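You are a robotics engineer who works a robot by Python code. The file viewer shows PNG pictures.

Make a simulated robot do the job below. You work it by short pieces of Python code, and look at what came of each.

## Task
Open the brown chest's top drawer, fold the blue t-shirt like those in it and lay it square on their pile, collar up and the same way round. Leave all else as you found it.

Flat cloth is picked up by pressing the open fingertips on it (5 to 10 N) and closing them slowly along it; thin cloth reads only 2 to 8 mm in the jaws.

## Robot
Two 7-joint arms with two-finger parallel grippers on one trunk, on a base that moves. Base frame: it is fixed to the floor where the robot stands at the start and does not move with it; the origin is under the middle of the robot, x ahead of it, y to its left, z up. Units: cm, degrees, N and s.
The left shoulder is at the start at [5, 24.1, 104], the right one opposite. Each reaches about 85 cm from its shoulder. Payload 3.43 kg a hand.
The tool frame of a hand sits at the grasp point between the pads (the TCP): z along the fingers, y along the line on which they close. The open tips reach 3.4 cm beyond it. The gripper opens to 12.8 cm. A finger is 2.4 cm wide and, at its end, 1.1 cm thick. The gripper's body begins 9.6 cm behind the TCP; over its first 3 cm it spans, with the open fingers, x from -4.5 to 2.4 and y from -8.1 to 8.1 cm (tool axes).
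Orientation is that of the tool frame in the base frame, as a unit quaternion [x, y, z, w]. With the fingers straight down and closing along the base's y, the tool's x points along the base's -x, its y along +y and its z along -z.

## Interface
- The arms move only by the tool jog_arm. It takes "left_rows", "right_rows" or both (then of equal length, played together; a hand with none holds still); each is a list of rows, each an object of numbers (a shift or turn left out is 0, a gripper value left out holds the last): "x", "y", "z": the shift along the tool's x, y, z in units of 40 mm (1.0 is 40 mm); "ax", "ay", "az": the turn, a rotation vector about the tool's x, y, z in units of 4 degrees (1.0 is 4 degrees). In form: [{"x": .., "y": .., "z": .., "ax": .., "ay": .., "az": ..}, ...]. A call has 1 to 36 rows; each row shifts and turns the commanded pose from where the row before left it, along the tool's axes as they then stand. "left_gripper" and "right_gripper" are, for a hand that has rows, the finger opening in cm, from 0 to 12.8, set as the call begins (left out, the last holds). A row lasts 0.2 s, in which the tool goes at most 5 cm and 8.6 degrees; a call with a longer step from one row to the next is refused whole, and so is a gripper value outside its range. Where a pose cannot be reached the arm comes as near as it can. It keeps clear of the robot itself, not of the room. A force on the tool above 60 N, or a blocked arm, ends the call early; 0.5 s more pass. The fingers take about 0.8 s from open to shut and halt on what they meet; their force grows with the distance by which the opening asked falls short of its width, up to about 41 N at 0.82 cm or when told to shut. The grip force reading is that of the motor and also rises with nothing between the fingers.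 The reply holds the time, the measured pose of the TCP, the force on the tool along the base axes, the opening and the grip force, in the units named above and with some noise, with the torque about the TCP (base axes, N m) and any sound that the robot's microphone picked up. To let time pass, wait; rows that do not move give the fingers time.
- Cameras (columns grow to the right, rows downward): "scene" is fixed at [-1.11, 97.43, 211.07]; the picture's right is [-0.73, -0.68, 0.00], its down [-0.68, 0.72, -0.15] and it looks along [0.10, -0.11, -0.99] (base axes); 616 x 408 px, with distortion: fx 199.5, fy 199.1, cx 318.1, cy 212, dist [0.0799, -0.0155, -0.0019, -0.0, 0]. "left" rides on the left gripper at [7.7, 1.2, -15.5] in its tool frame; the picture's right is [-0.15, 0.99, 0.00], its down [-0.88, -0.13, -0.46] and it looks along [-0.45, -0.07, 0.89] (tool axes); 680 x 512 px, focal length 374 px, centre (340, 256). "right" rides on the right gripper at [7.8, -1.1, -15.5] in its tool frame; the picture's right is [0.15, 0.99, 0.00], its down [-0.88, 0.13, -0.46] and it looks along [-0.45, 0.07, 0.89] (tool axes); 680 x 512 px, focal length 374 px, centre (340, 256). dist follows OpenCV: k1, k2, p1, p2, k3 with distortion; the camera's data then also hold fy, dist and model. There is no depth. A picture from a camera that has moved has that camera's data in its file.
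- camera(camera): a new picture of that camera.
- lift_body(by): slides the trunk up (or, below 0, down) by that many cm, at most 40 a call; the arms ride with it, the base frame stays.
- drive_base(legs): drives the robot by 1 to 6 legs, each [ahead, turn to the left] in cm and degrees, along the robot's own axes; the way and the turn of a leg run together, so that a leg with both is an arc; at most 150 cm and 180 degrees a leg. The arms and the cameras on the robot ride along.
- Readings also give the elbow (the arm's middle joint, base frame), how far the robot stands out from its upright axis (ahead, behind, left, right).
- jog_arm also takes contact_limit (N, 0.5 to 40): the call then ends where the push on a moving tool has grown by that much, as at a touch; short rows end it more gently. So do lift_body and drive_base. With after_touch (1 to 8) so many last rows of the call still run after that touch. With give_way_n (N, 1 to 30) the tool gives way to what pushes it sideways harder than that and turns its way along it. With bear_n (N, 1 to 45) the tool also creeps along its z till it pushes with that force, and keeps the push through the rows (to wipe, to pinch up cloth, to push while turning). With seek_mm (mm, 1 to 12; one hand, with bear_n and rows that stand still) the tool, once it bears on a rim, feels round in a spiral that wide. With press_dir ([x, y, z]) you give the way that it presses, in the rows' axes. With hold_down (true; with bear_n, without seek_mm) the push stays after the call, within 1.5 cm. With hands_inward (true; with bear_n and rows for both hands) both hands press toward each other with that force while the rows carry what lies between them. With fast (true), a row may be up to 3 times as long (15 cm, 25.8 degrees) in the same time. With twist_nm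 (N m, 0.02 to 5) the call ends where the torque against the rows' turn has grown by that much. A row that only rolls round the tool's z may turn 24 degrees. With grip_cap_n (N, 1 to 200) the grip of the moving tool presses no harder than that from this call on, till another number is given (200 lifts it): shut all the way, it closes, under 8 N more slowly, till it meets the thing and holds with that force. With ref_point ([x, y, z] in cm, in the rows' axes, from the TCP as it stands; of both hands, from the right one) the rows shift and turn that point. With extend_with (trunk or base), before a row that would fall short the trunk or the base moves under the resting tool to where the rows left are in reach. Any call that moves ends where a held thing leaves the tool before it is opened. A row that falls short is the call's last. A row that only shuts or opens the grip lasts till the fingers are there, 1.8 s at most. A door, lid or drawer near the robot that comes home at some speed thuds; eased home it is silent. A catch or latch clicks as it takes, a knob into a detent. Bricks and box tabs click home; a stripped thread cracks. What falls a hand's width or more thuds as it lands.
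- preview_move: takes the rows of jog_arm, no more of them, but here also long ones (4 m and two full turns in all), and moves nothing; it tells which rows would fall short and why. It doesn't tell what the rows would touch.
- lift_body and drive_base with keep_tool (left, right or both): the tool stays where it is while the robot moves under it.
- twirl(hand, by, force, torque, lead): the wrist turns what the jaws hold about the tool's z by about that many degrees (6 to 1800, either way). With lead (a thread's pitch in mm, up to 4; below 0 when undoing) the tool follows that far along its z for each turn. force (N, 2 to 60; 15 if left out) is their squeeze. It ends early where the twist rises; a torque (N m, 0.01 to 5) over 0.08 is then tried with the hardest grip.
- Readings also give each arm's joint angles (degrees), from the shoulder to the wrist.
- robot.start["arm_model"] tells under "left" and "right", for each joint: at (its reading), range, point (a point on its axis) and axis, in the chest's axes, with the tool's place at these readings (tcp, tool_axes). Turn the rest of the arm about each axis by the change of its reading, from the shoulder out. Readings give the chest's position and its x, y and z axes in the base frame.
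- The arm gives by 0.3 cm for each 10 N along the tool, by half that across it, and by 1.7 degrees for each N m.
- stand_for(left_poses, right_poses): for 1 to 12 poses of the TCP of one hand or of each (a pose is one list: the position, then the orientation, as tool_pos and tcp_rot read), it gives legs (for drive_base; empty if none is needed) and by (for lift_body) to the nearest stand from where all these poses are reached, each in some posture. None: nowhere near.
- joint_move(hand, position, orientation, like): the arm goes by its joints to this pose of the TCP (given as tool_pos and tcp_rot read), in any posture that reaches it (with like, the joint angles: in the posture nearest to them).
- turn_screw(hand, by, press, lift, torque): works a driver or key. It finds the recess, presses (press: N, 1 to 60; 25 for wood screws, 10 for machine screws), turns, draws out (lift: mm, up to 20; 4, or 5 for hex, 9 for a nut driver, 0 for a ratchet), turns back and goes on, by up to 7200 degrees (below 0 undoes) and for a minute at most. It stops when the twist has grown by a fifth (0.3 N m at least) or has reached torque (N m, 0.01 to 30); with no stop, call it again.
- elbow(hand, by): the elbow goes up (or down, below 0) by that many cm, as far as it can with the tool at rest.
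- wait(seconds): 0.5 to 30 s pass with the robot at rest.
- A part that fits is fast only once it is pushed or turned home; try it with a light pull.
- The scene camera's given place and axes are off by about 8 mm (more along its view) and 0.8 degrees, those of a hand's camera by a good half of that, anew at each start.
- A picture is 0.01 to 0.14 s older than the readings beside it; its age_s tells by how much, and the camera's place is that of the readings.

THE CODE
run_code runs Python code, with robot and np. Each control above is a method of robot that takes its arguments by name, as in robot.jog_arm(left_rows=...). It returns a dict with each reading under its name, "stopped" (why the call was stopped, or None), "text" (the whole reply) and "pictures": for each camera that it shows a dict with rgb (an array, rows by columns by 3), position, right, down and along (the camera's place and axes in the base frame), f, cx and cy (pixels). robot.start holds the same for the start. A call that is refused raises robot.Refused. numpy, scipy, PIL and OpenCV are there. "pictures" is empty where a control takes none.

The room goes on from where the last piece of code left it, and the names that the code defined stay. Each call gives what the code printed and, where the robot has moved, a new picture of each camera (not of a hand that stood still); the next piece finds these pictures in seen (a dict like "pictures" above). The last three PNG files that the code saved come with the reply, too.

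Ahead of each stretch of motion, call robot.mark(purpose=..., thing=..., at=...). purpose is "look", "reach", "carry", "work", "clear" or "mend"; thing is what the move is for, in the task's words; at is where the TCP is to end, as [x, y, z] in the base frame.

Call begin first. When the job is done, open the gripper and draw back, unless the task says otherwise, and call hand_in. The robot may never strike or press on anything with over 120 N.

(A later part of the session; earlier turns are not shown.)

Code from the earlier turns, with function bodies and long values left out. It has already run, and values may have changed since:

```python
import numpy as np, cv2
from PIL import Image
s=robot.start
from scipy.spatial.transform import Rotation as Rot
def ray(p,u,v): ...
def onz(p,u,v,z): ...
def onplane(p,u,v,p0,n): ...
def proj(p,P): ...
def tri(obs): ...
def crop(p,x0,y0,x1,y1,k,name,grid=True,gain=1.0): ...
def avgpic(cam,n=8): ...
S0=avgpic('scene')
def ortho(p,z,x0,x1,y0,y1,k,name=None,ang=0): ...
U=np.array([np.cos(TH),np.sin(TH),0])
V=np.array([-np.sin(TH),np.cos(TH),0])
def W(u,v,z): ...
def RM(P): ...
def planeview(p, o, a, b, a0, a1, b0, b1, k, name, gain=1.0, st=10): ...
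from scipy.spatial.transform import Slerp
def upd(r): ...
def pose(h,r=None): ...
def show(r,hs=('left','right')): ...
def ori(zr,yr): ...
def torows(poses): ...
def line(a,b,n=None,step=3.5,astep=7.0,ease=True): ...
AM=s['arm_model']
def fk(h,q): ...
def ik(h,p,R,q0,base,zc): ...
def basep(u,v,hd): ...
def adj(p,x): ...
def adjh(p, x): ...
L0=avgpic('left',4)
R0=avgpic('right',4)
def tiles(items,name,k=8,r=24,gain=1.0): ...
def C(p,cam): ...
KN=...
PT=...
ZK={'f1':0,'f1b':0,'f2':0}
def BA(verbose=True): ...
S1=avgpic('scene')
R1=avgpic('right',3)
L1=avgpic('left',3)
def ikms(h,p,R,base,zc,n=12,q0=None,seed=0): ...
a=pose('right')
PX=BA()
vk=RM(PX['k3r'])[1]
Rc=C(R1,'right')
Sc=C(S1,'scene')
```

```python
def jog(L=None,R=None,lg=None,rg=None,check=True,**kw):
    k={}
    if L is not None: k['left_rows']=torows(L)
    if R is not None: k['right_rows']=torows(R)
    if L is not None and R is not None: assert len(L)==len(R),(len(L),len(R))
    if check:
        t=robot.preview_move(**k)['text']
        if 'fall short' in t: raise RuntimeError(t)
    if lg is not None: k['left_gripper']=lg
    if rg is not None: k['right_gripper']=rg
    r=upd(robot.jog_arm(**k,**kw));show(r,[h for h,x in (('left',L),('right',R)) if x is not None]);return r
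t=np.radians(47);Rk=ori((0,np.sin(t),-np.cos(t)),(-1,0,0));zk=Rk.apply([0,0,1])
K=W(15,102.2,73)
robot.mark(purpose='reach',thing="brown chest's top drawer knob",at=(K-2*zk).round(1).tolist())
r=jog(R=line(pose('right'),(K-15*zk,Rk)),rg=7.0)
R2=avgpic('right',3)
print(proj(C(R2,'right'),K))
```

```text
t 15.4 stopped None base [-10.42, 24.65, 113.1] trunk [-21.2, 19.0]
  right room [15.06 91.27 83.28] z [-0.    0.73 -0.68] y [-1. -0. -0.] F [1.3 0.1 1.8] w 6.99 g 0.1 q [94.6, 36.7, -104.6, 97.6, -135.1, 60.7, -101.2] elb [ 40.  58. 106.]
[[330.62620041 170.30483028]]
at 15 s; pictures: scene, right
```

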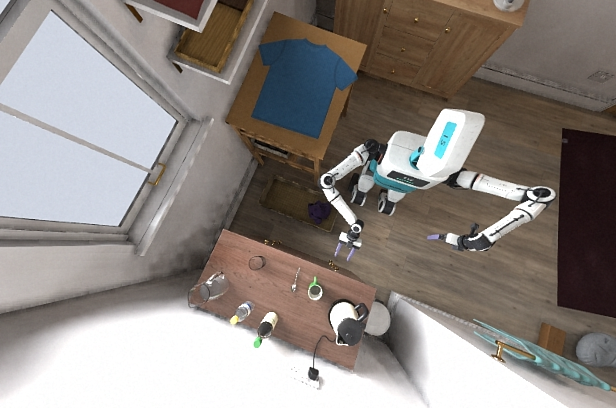

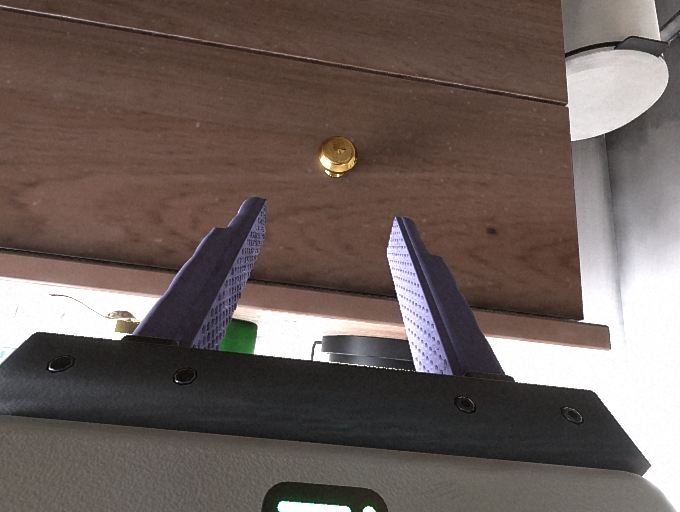

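```python
tiles([(R2,338,156),(R2,567,105),(R1,352,289),(R1,356,361),(R2,582,319),(R2,610,327),(R2,610,350),(S1,376,289)],'a.png',k=7,r=26)
PT['k1']=[('right',R2,338,156),('scene',S1,335.6,268.2)]
PT['g1']=[('right',R2,567.3,104.5),('right',R1,356,361)]
PX=BA()
```

```text
{'scene': [-0.21, 1.11, 0.36, 0.85, -0.33, -0.11], 'left': [-0.01, 0.14, -0.1, 0.21, -0.35, 0.94], 'right': [-0.72, 0.1, -0.01, 0.68, -0.29, -0.47]}
{'tc': [49.9, 35.0, 77.0], 'f1': [52.7, 29.6, 0.0], 'f1b': [52.8, 33.5, -0.0], 'f2': [52.7, -52.8, -0.0], 'sl': [47.0, -30.7, 77.6], 'k3': [14.6, 103.0, 19.2], 'k3r': [65.5, 102.2, 21.0], 'k2': [14.8, 102.6, 46.7], 'cf': [-8.6, 106.9, 0.0], 'k1': [14.5, 102.3, 71.5], 'g1': [-8.6, 104.7, 60.1]}
res 1.9 0.56
at 15 s; pictures: a.png
```

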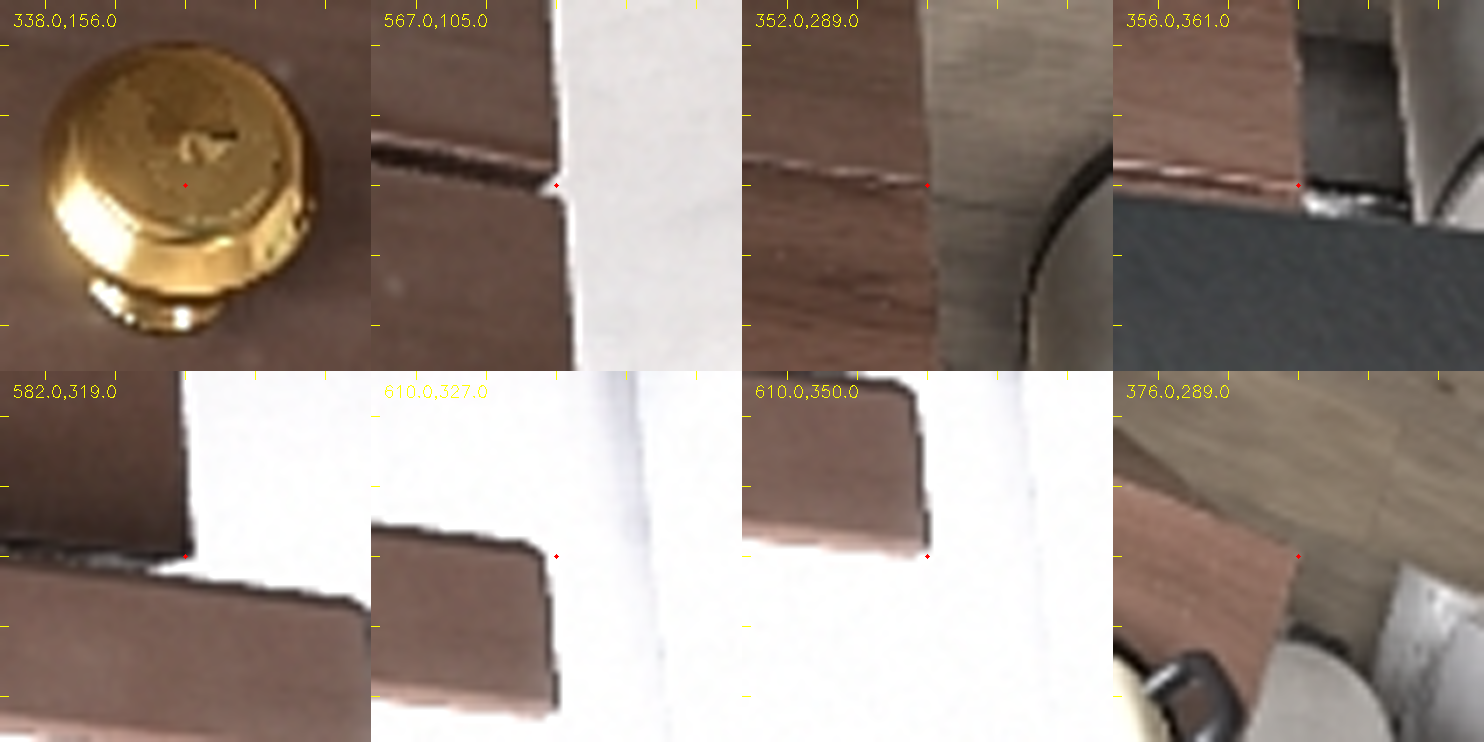

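```python
K=PX['k1']
r=jog(R=line(pose('right'),(K-5*zk,Rk)),rg=5.5)
R3=avgpic('right',2);print(proj(C(R3,'right'),K))
r=jog(R=line(pose('right'),(K-1.9*zk,Rk),n=3),contact_limit=7)
R4=avgpic('right',2);print(proj(C(R4,'right'),K))
```

```text
t 16.8 stopped None base [-10.41, 24.65, 113.1] trunk [-21.2, 19.0]
  right room [14.51 98.66 74.93] z [ 0.    0.73 -0.68] y [-1.  0. -0.] F [ 2.8 -0.7  1.9] w 5.49 g 0.0 q [84.5, 24.8, -106.0, 70.9, -136.9, 47.0, -105.6] elb [ 34.  61. 101.]
[[326.64823106 215.20802249]]
t 18.4 stopped None base [-10.42, 24.65, 113.1] trunk [-21.2, 19.0]
  right room [ 14.59 100.83  72.9 ] z [ 0.01  0.73 -0.68] y [-1.    0.01 -0.  ] F [ 2.8 -1.1  3.2] w 5.49 g 0.1 q [81.9, 20.6, -106.1, 61.0, -134.9, 42.2, -109.2] elb [32. 61. 99.]
[[326.09157754 236.29628513]]
at 18 s; pictures: scene, right
```

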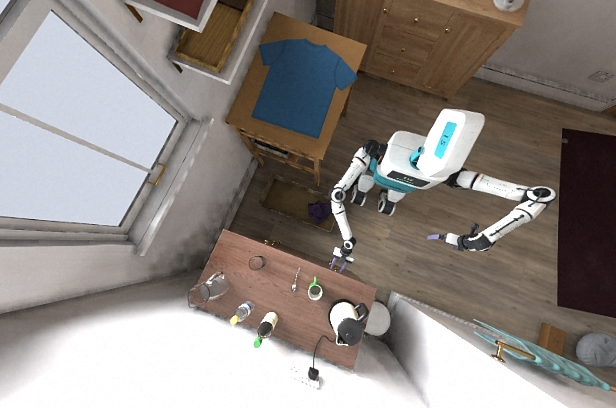

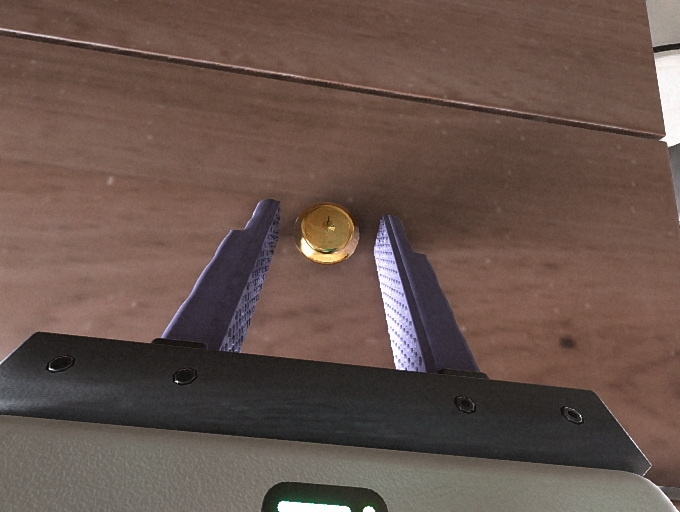

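```python
a=pose('right')
robot.mark(purpose='work',thing="brown chest's top drawer",at=(a[0]+W(-.4,-30,0)).round(1).tolist())
r=jog(R=[a,a],rg=0.0)
if 2.0<r['right_gripper_width']<3.8:
    a=pose('right')
    r=jog(R=line(a,(a[0]+W(-.35,-26,0),a[1]),step=2.5),give_way_n=8,contact_limit=28)
    print(r['text'][-300:])
```

```text
t 19.3 stopped None base [-10.41, 24.64, 113.1] trunk [-21.2, 19.0]
  right room [ 14.72 100.82  72.85] z [ 0.01  0.74 -0.68] y [-1.    0.01 -0.  ] F [ 4.1 -3.7  2. ] w 3.41 g 40.7 q [81.8, 20.7, -106.1, 61.2, -135.7, 42.1, -108.5] elb [32. 61. 99.]
t 30.2 stopped None base [-10.41, 24.65, 113.1] trunk [-21.2, 19.0]
  right room [14.61 75.07 72.85] z [ 0.01  0.74 -0.67] y [-1.    0.01 -0.  ] F [6.8 5.4 0.4] w 3.41 g 40.7 q [77.4, 43.4, -109.8, 126.0, -164.1, 78.6, -77.8] elb [43. 55. 98.]
tool's z of: [250.0, -130.0]
trunk travel left (down, up): [-21.2, 19.0]
robot x, y, heading: [-10.41, 24.65, 113.1]
stands out: [52.0, 28.0, 55.0, 51.0]
chest position: [-10.37, 24.3, 104.04]
chest axes: [[-0.3933, 0.9194, -0.0004], [-0.9194, -0.3933, 0.0005], [0.0003, 0.0006, 1.0]]
stops so far: 1
at 30 s; pictures: scene, right
```

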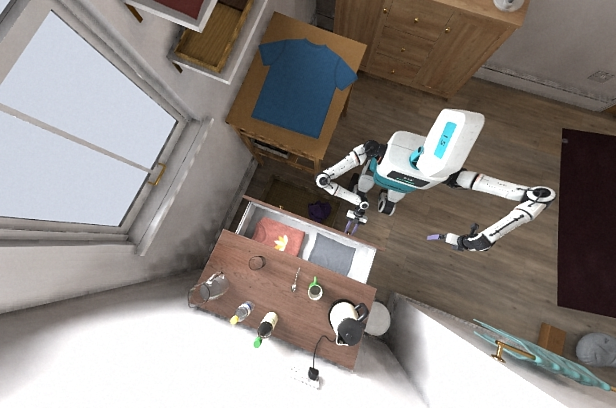

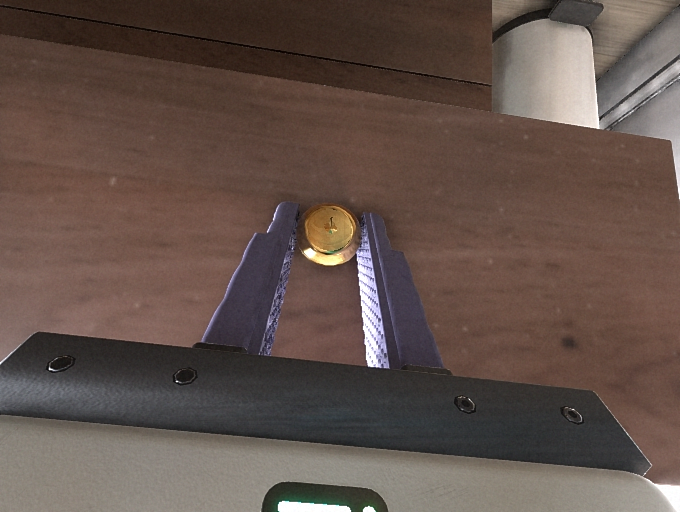

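```python
S2=avgpic('scene')
planeview(C(S2,'scene'),W(0,0,68),U,V,-20,100,65,125,12,'a.png',1.2);
a=pose('right')
print(robot.preview_move(right_rows=torows(line(a,(a[0]+W(-.1,-14,0),a[1]),n=7,ease=False)))['text'])
Rn=Rot.from_rotvec(-U*np.radians(12))*a[1];print(RM(Rn.apply([0,0,1])))
print(robot.preview_move(right_rows=torows(line(a,(a[0]+W(-.1,-14,0),Rn),n=7,ease=False)))['text'])
```

```text
right hand would fall short: row 6, 7 (row 6: joint 4, 5 at its end (1 is at the shoulder); short by 0.8 cm and 0.0 degrees; the last pose is in reach with the trunk moved by 5.0 cm; with extend_with the robot looks for a place from which the rows are in reach)
[ 0.00515911  0.58548246 -0.81066865]
right hand would fall short: row 7 (row 7: joint 4 at its end (1 is at the shoulder); short by 2.1 cm and 2.0 degrees; the last pose is in reach with the trunk moved by 5.0 cm; with extend_with the robot looks for a place from which the rows are in reach)
at 30 s; pictures: scene, a.png
```

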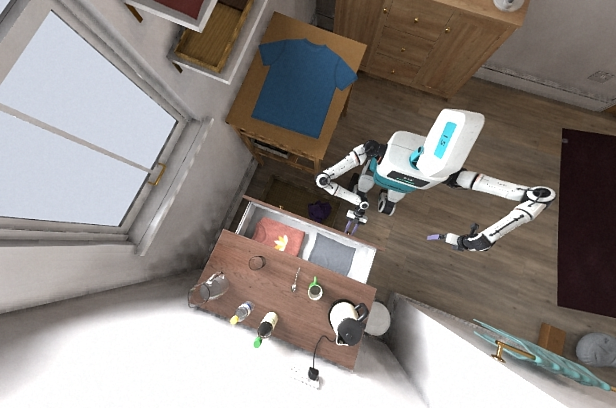

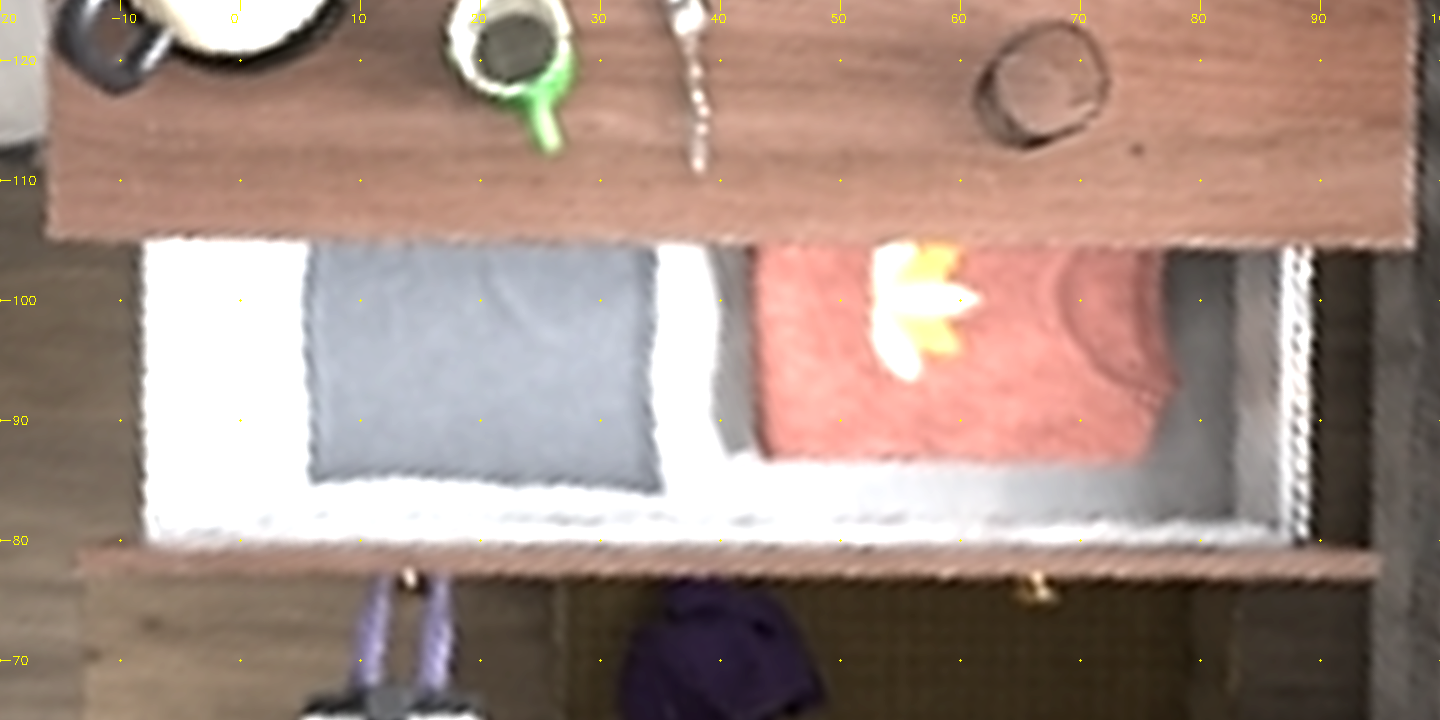

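```python
a=pose('right')
robot.mark(purpose='work',thing="brown chest's top drawer",at=(a[0]+W(-.2,-14,0)).round(1).tolist())
r=jog(R=line(a,(a[0]+W(-.2,-15,0),a[1]),n=10,ease=False),check=False,give_way_n=8,contact_limit=14,extend_with='trunk')
print(r['text'][-400:])
S3=avgpic('scene')
planeview(C(S3,'scene'),W(0,0,68),U,V,-20,100,55,115,12,'a.png',1.1);
```

```text
t 34.5 stopped stopped in row 7 (right hand): the force on the tool changed by as much as was asked; the commanded pose now lies on the row's line, as far along as the tool got base [-10.42, 24.63, 113.1] trunk [-21.2, 18.9]
  right room [14.53 66.51 72.86] z [ 0.    0.74 -0.67] y [-1.    0.01  0.  ] F [0.3 6.7 2.6] w 3.41 g 41.2 q [94.3, 30.9, -136.5, 139.9, -165.3, 88.4, -49.7] elb [ 38.  60. 105.]
2, 18.9]
robot x, y, heading: [-10.42, 24.63, 113.1]
stands out: [44.0, 28.0, 55.0, 46.0]
chest position: [-10.41, 24.29, 104.04]
chest axes: [[-0.3934, 0.9194, -0.0007], [-0.9194, -0.3934, 0.0002], [-0.0001, 0.0007, 1.0]]
stops so far: 1
stopped in row 7 (right hand): the force on the tool changed by as much as was asked; the commanded pose now lies on the row's line, as far along as the tool got
at 35 s; pictures: scene, right, a.png
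```

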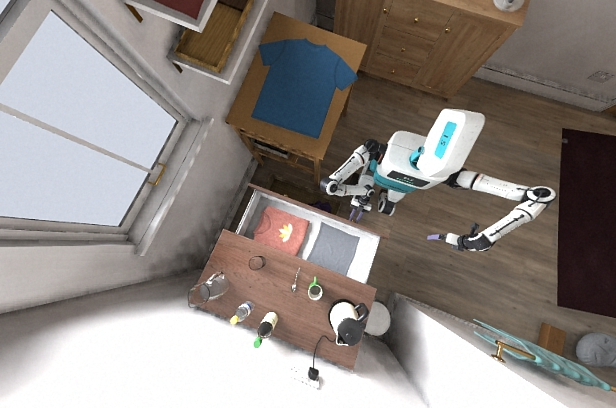

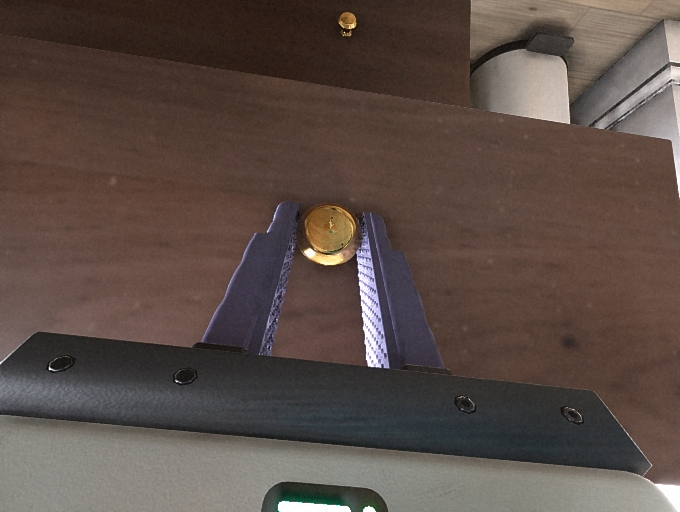

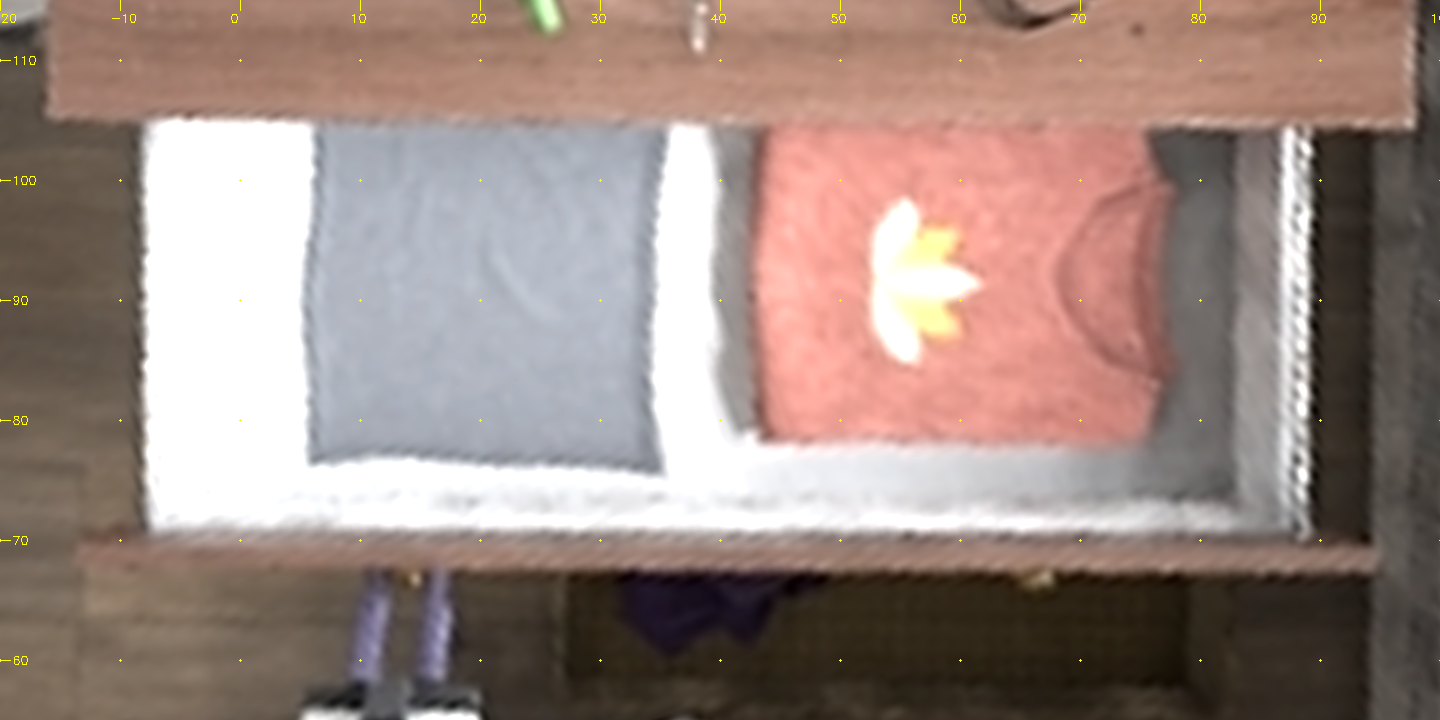

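```python
from scipy.interpolate import CubicSpline,PchipInterpolator
from scipy.spatial.transform import RotationSpline
def spline(wps,n=None,step=3.5,astep=6.5):
    P=np.array([w[0] for w in wps]);Rs=Rot.concatenate([w[1] for w in wps])
    d=np.array([max(np.linalg.norm(P[i+1]-P[i])/step,np.degrees((Rs[i].inv()*Rs[i+1]).magnitude())/astep,1e-3) for i in range(len(P)-1)])
    t=np.r_[0,np.cumsum(d)]
    if n is None: n=int(np.ceil(t[-1]*1.08))+1
    w=np.ones(n);w[0]=w[-1]=.5;k=np.r_[0,np.cumsum(w)/w.sum()]*t[-1];k[-1]=t[-1]
    f=PchipInterpolator(t,P);sl=Slerp(t,Rs)
    return [(f(x),sl(x)) for x in k]
def tool(yaw,lean,roll=0):
    # fingers lean by 'lean' from straight down toward room direction 'yaw'; closing line level; roll turns about the fingers
    y=np.radians(yaw);t=np.radians(lean)
    R=ori((np.cos(y)*np.sin(t),np.sin(y)*np.sin(t),-np.cos(t)),(-np.sin(y),np.cos(y),0))
    return R*Rot.from_euler('z',roll,degrees=True)
def campose(h,p,R):
    p0=dict(R0 if h=='right' else L0);P0,Q0=pose(h,s);D=R*Q0.inv()
    for k in ('right','down','along'): p0[k]=D.apply(p0[k])
    p0['position']=p+D.apply(np.array(p0['position'])-P0);return C(p0,h)
a=pose('right')
goal=(W(38,76,100),tool(42,28))
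print(proj(campose('right',*goal),[W(u,v,68) for u,v in ((43,78),(77,78),(77,105),(43,105))]).round())
P=spline([a,(a[0]+W(0,-2,5),a[1]),(W(17,64.5,89),tool(82,42)),goal])
print(len(P),robot.preview_move(right_rows=torows(P))['text'])
```

```text
[[331.  34.]
 [171. 175.]
 [294. 255.]
 [449. 182.]]
16 right hand would fall short: row 2, 3, 4, 5, 6, 7, 8 (row 2: joint 4, 5 at its end (1 is at the shoulder); short by 2.4 cm and 0.0 degrees; another posture of the arm reaches the last pose; with extend_with the robot looks for a place from which the rows are in reach)
at 35 s; pictures: scene
```

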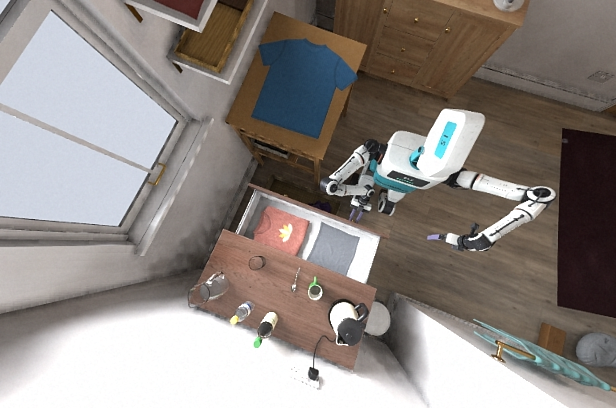

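```python
a=pose('right')
P=[a]*3+spline([a,(W(14.5,66.2,79),tool(90,32)),(W(16.5,66.3,90),tool(84,18)),(W(24,70,97),tool(66,20)),goal])
print(len(P),robot.preview_move(right_rows=torows(P))['text'])
robot.mark(purpose='clear',thing="brown chest's top drawer",at=goal[0].round(1).tolist())
r=jog(R=P,rg=12.0)
R5=avgpic('right',4);S4=avgpic('scene')
```

```text
20 every row is in reach
t 39.9 stopped None base [-10.41, 24.65, 113.1] trunk [-21.2, 18.9]
  right room [ 38.04  75.97 100.03] z [ 0.35  0.31 -0.89] y [-0.67  0.74 -0.  ] F [1.6 1.9 0.2] w 12.04 g 0.0 q [136.6, 57.7, -118.2, 103.2, -92.4, 96.4, -93.0] elb [ 48.  45. 116.]
at 40 s; pictures: scene, right
```

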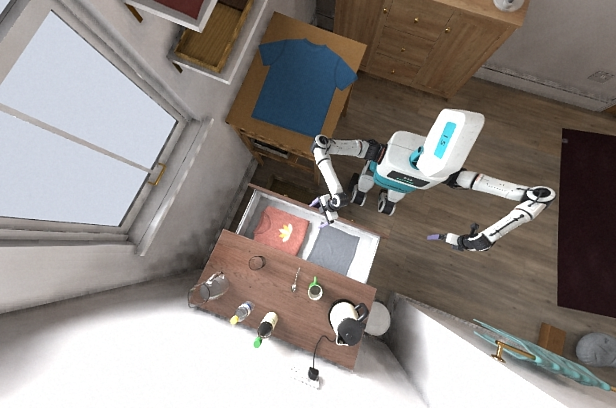

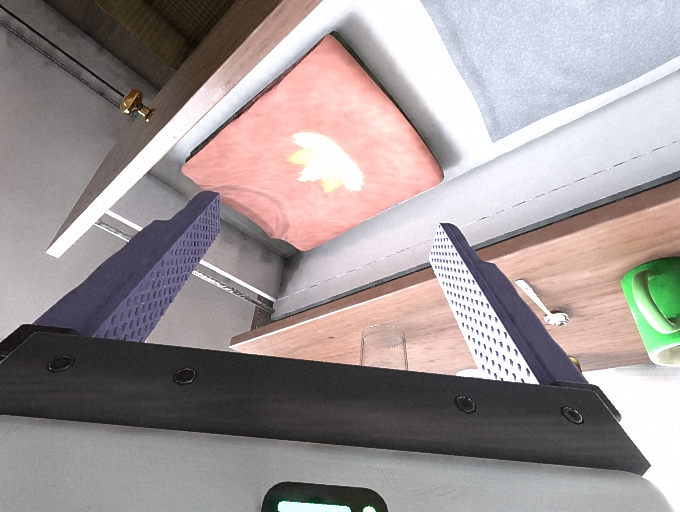

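```python
crop(R5,160,10,480,280,5,'a.png')
crop(S4,228,178,338,268,13,'b.png')
tiles([(R5,47,251),(R5,229,346),(R5,130,100),(R5,55,257),(R5,492,141),(R5,288,258),(R5,272,302),(R5,557,318)],'c.png',k=7)
```

```text
at 40 s; pictures: a.png, b.png, c.png
```

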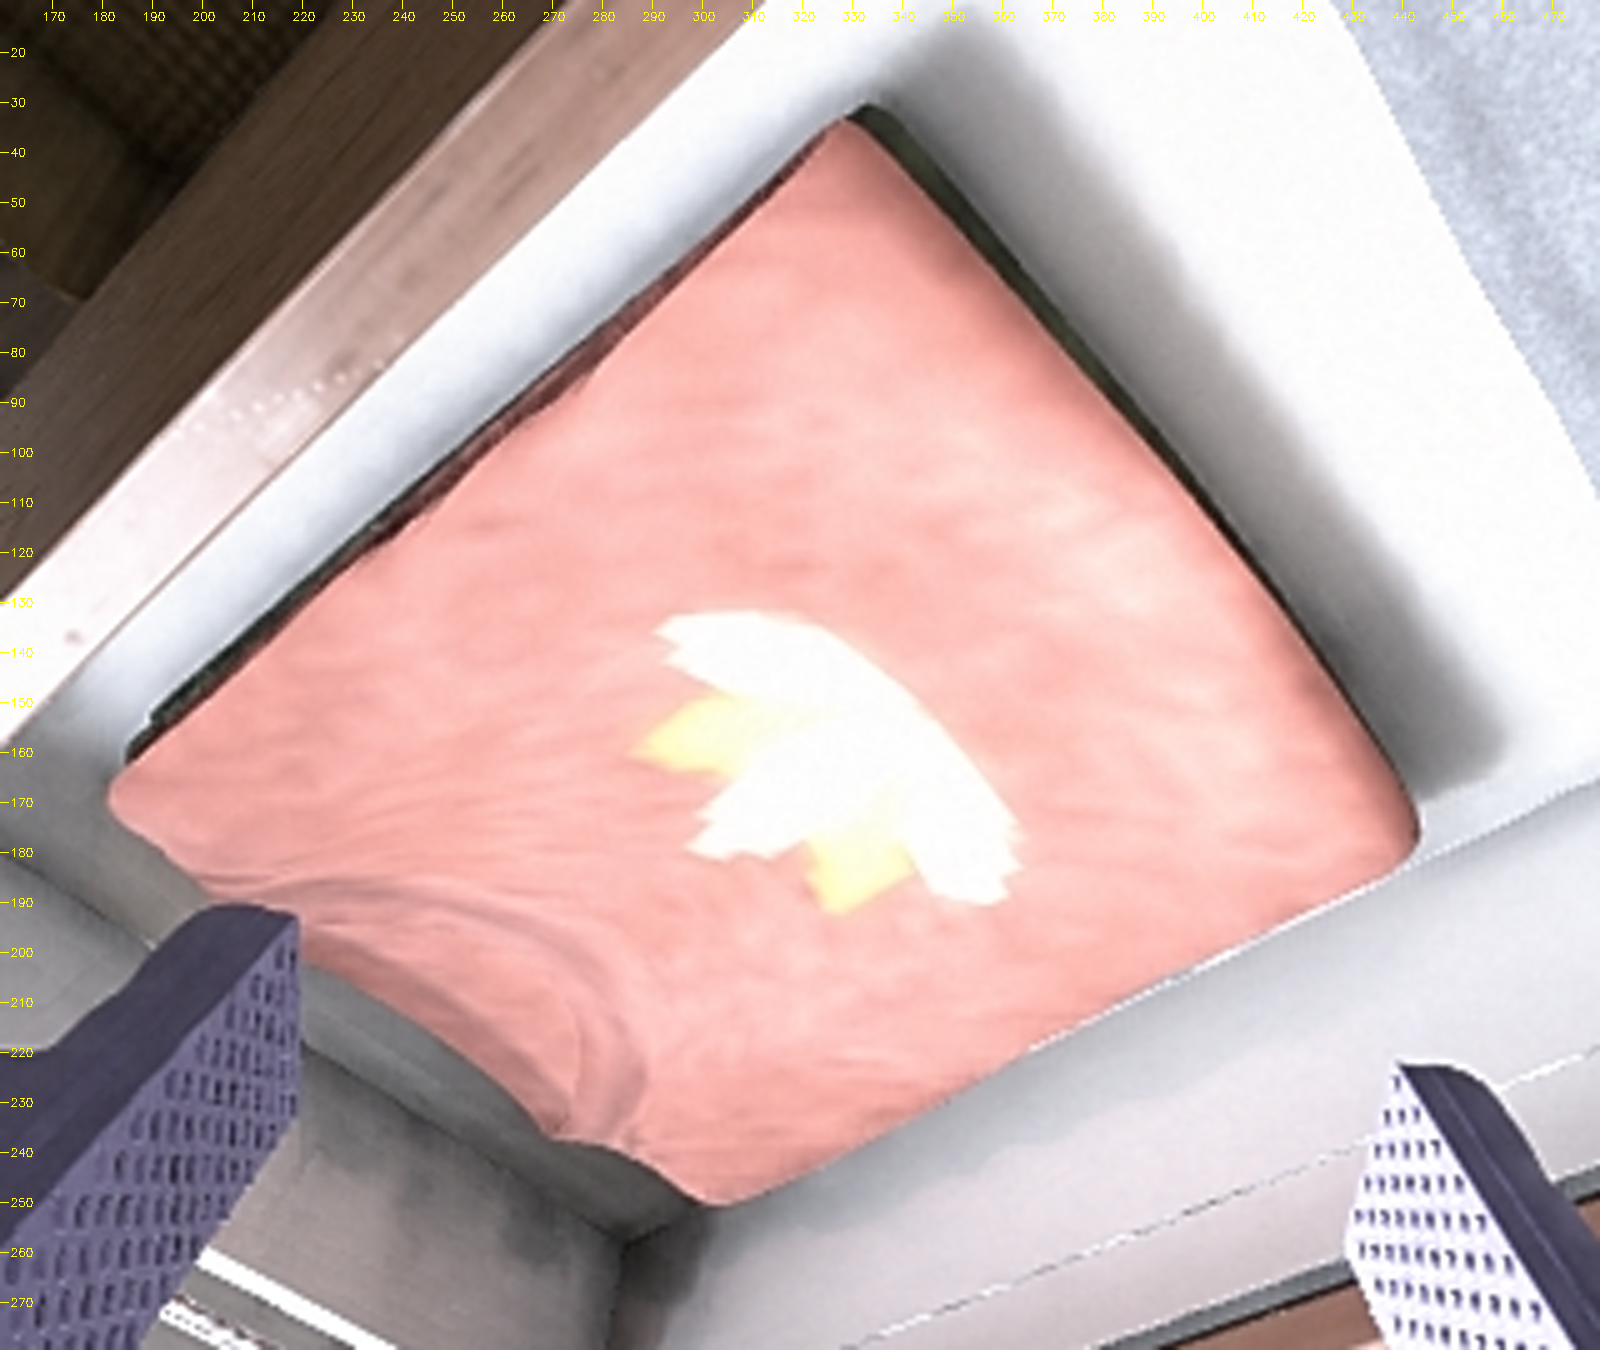

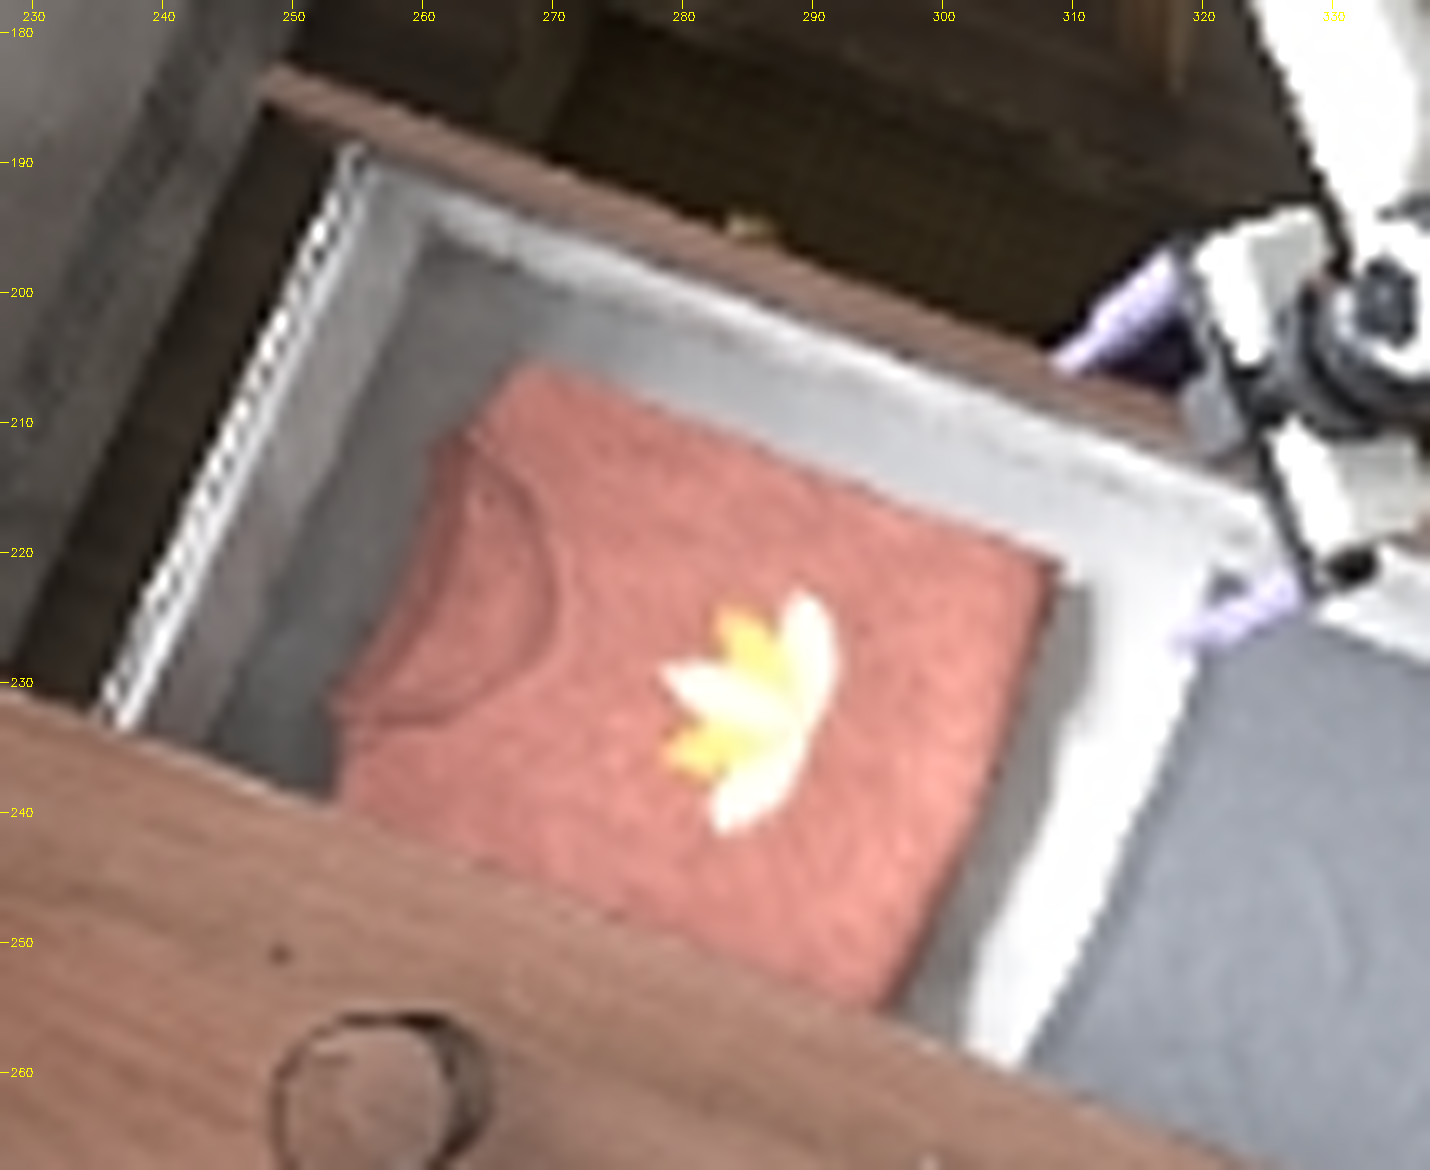

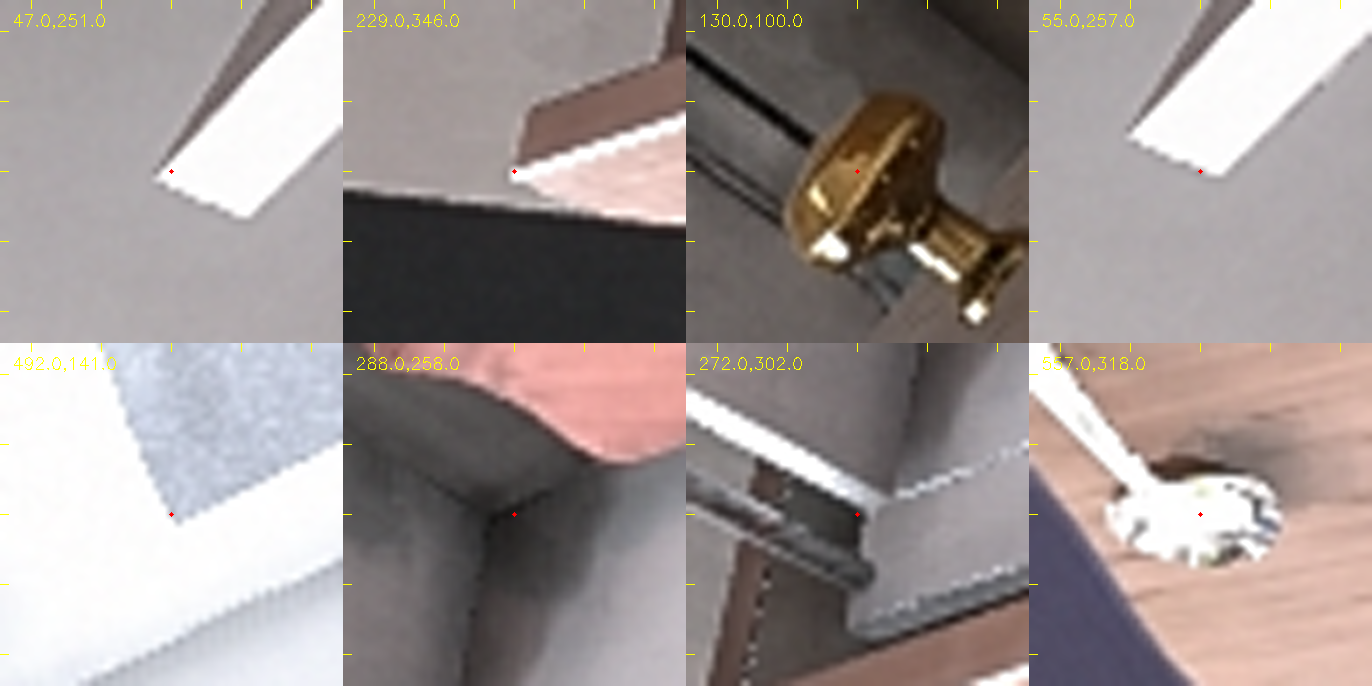

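```python
P5,Q5=pose('right')
KN+=[('scene',S4,P5+Q5.apply([0,-6.5,3.4]),308.6,205.3,.7),('scene',S4,P5+Q5.apply([0,6.5,3.4]),318.2,226.8,.7)]
PT['dfc']=[('right',R5,44.7,252),('scene',S4,248.3,182)]
PT['ctc']=[('right',R5,228.5,347),('scene',S4,223,228.3)]
PT['kr']=[('right',R5,131,101),('scene',S4,284.8,194.6)]
PT['lot']=[('right',R5,297,179.5),('scene',S4,278,228.8)]
PT['lot2']=[('right',R5,285.5,160.5),('scene',S4,282.5,224)]
PT['lot3']=[('right',R5,325.5,192.5),('scene',S4,278.3,235.3)]
PT['pn']=[('right',R5,328.5,33),('scene',S4,308.7,220.7)]
PT['col']=[('right',R5,269.5,237),('scene',S4,252.8,232.3)]
PT['ctl']=[('right',R2,610.3,350),('scene',S4,376,289)]
PX=BA()
zp=PX['lot'][2];Rc=C(R5,'right')
print('pile',[RM(onz(Rc,*q,zp-.3)).round(1).tolist() for q in [(328.5,33),(180,169),(303,252),(445,178)]])
print('floor corner',[RM(onz(Rc,284,259,z)).round(1).tolist() for z in (61,62,63,64)])
print('wall top',[RM(onz(Rc,276,301,z)).round(1).tolist() for z in (70,72,74,76)])
planeview(Rc,W(0,0,zp),U,V,30,95,65,120,16,'a.png',st=5);
planeview(C(S4,'scene'),W(0,0,zp),U,V,30,95,65,120,16,'b.png',st=5);
```

```text
{'scene': [-0.08, 0.83, 0.19, 1.76, 0.08, 0.01], 'left': [-0.04, 0.17, -0.08, 0.2, -0.36, 0.94], 'right': [-0.74, 0.13, 0.02, 0.67, -0.3, -0.5]}
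{'tc': [49.9, 35.0, 77.0], 'f1': [52.8, 29.6, 0.0], 'f1b': [52.9, 33.5, -0.0], 'f2': [52.7, -52.7, -0.0], 'sl': [47.1, -30.8, 77.4], 'k3': [14.5, 102.8, 19.6], 'k3r': [65.4, 102.2, 21.0], 'k2': [14.7, 102.4, 47.0], 'cf': [-8.6, 106.9, 0.0], 'k1': [14.5, 102.2, 71.6], 'g1': [-8.6, 104.7, 60.2], 'dfc': [88.5, 70.0, 82.6], 'ctc': [89.7, 102.9, 85.3], 'kr': [65.8, 67.6, 70.9], 'lot': [62.1, 91.3, 66.8], 'lot2': [60.2, 87.1, 67.6], 'lot3': [59.8, 95.6, 67.6], 'pn': [43.6, 78.1, 66.5], 'col': [78.2, 99.4, 66.0], 'ctl': [-10.2, 103.6, 84.9]}
res 2.9 0.6
pile [[43.5, 78.1, 66.5], [75.9, 78.4, 66.5], [76.0, 106.4, 66.5], [43.6, 105.1, 66.5]]
floor corner [[88.1, 110.9, 61.0], [86.8, 110.0, 62.0], [85.6, 109.1, 63.0], [84.4, 108.1, 64.0]]
wall top [[91.8, 113.6, 70.0], [88.6, 111.2, 72.0], [85.4, 108.8, 74.0], [82.2, 106.5, 76.0]]
at 40 s; pictures: a.png, b.png
```

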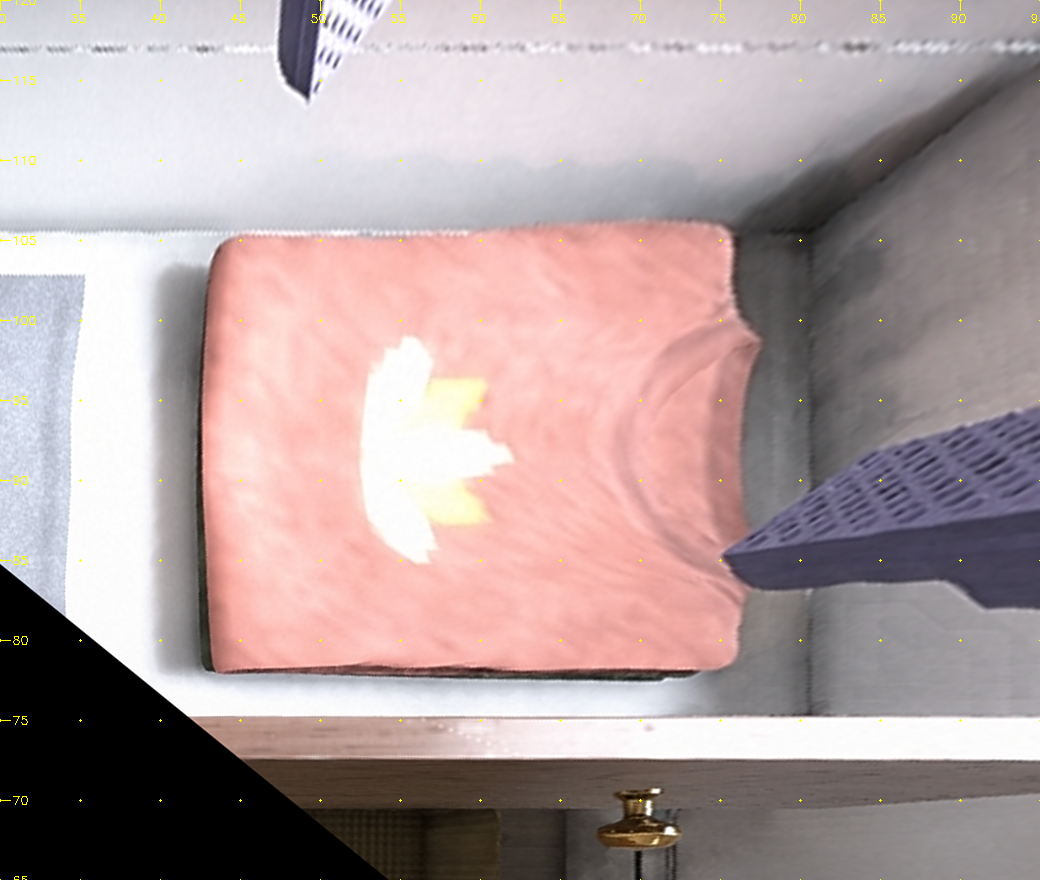

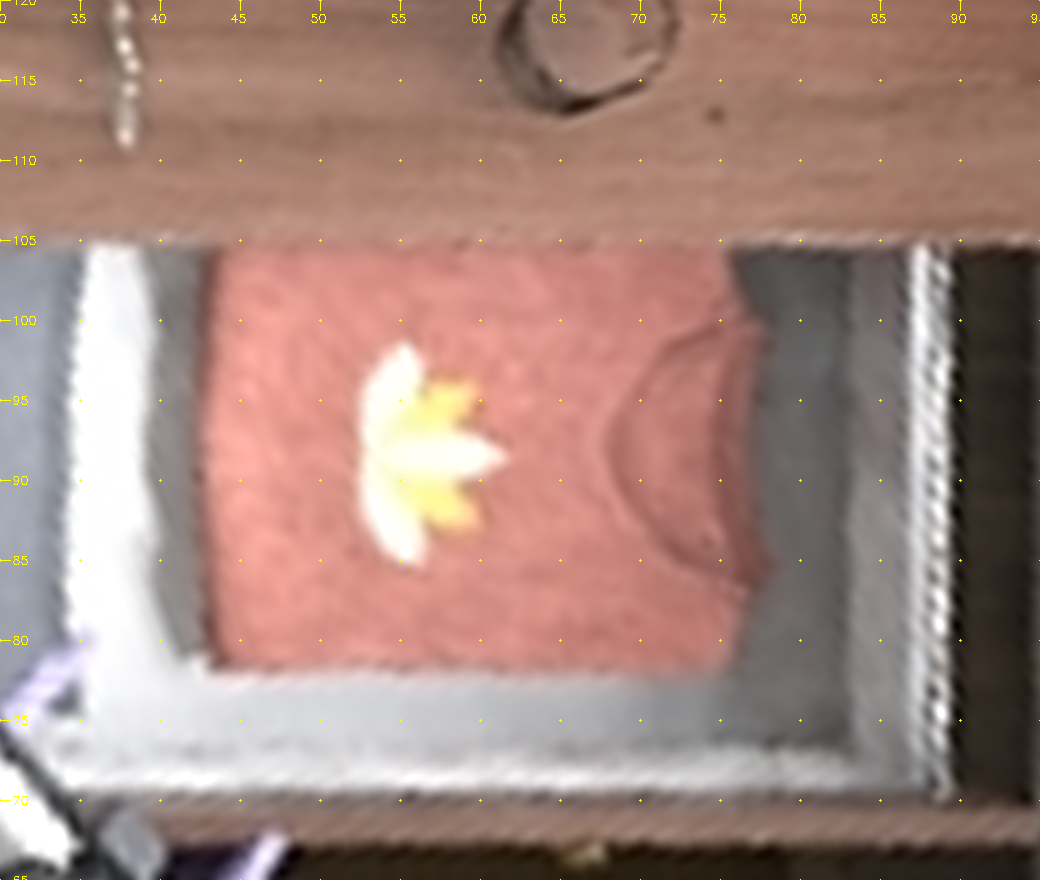

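```python
def tview(p,name,z=77.4,u0=35,u1=130,v0=40,v1=-65,k=13,gain=1.5,cam='scene'):
    return planeview(C(p,cam),W(0,0,z),V,U,v0,v1,u0,u1,k,name,gain,st=5)
def bluemask(im):
    im=im.astype(float);return (im[...,2]-im[...,0])/(im.sum(2)+30)>0.07
def outline(p,z=77.4,eps=.5,u0=35,u1=130,v0=40,v1=-65,k=8,cam='scene'):
    im=planeview(C(p,cam),W(0,0,z),V,U,v0,v1,u0,u1,k,None)
    m=bluemask(cv2.GaussianBlur(im,(0,0),1.5)).astype(np.uint8)
    c=max(cv2.findContours(m,cv2.RETR_EXTERNAL,cv2.CHAIN_APPROX_NONE)[0],key=cv2.contourArea)
    ap=cv2.approxPolyDP(c,eps*k,True)[:,0]
    return [(round(u1-y/k,1),round(v0-x/k,1)) for x,y in ap.tolist()]
tview(S4,'a.png');print(outline(S1))
crop(S4,335,135,425,225,12,'b.png')
crop(S0,340,120,450,210,11,'c.png',gain=1.2)
```

```text
[(122.5, -27.9), (114.4, -15.8), (110.0, -16.8), (109.0, -15.4), (107.0, 23.9), (58.8, 21.6), (60.0, -17.9), (59.4, -19.1), (55.6, -18.4), (54.4, -19.2), (47.8, -29.9), (48.6, -33.0), (64.4, -41.1), (78.1, -46.0), (86.4, -43.8), (93.8, -45.1), (107.1, -38.8)]
at 40 s; pictures: a.png, b.png, c.png
```

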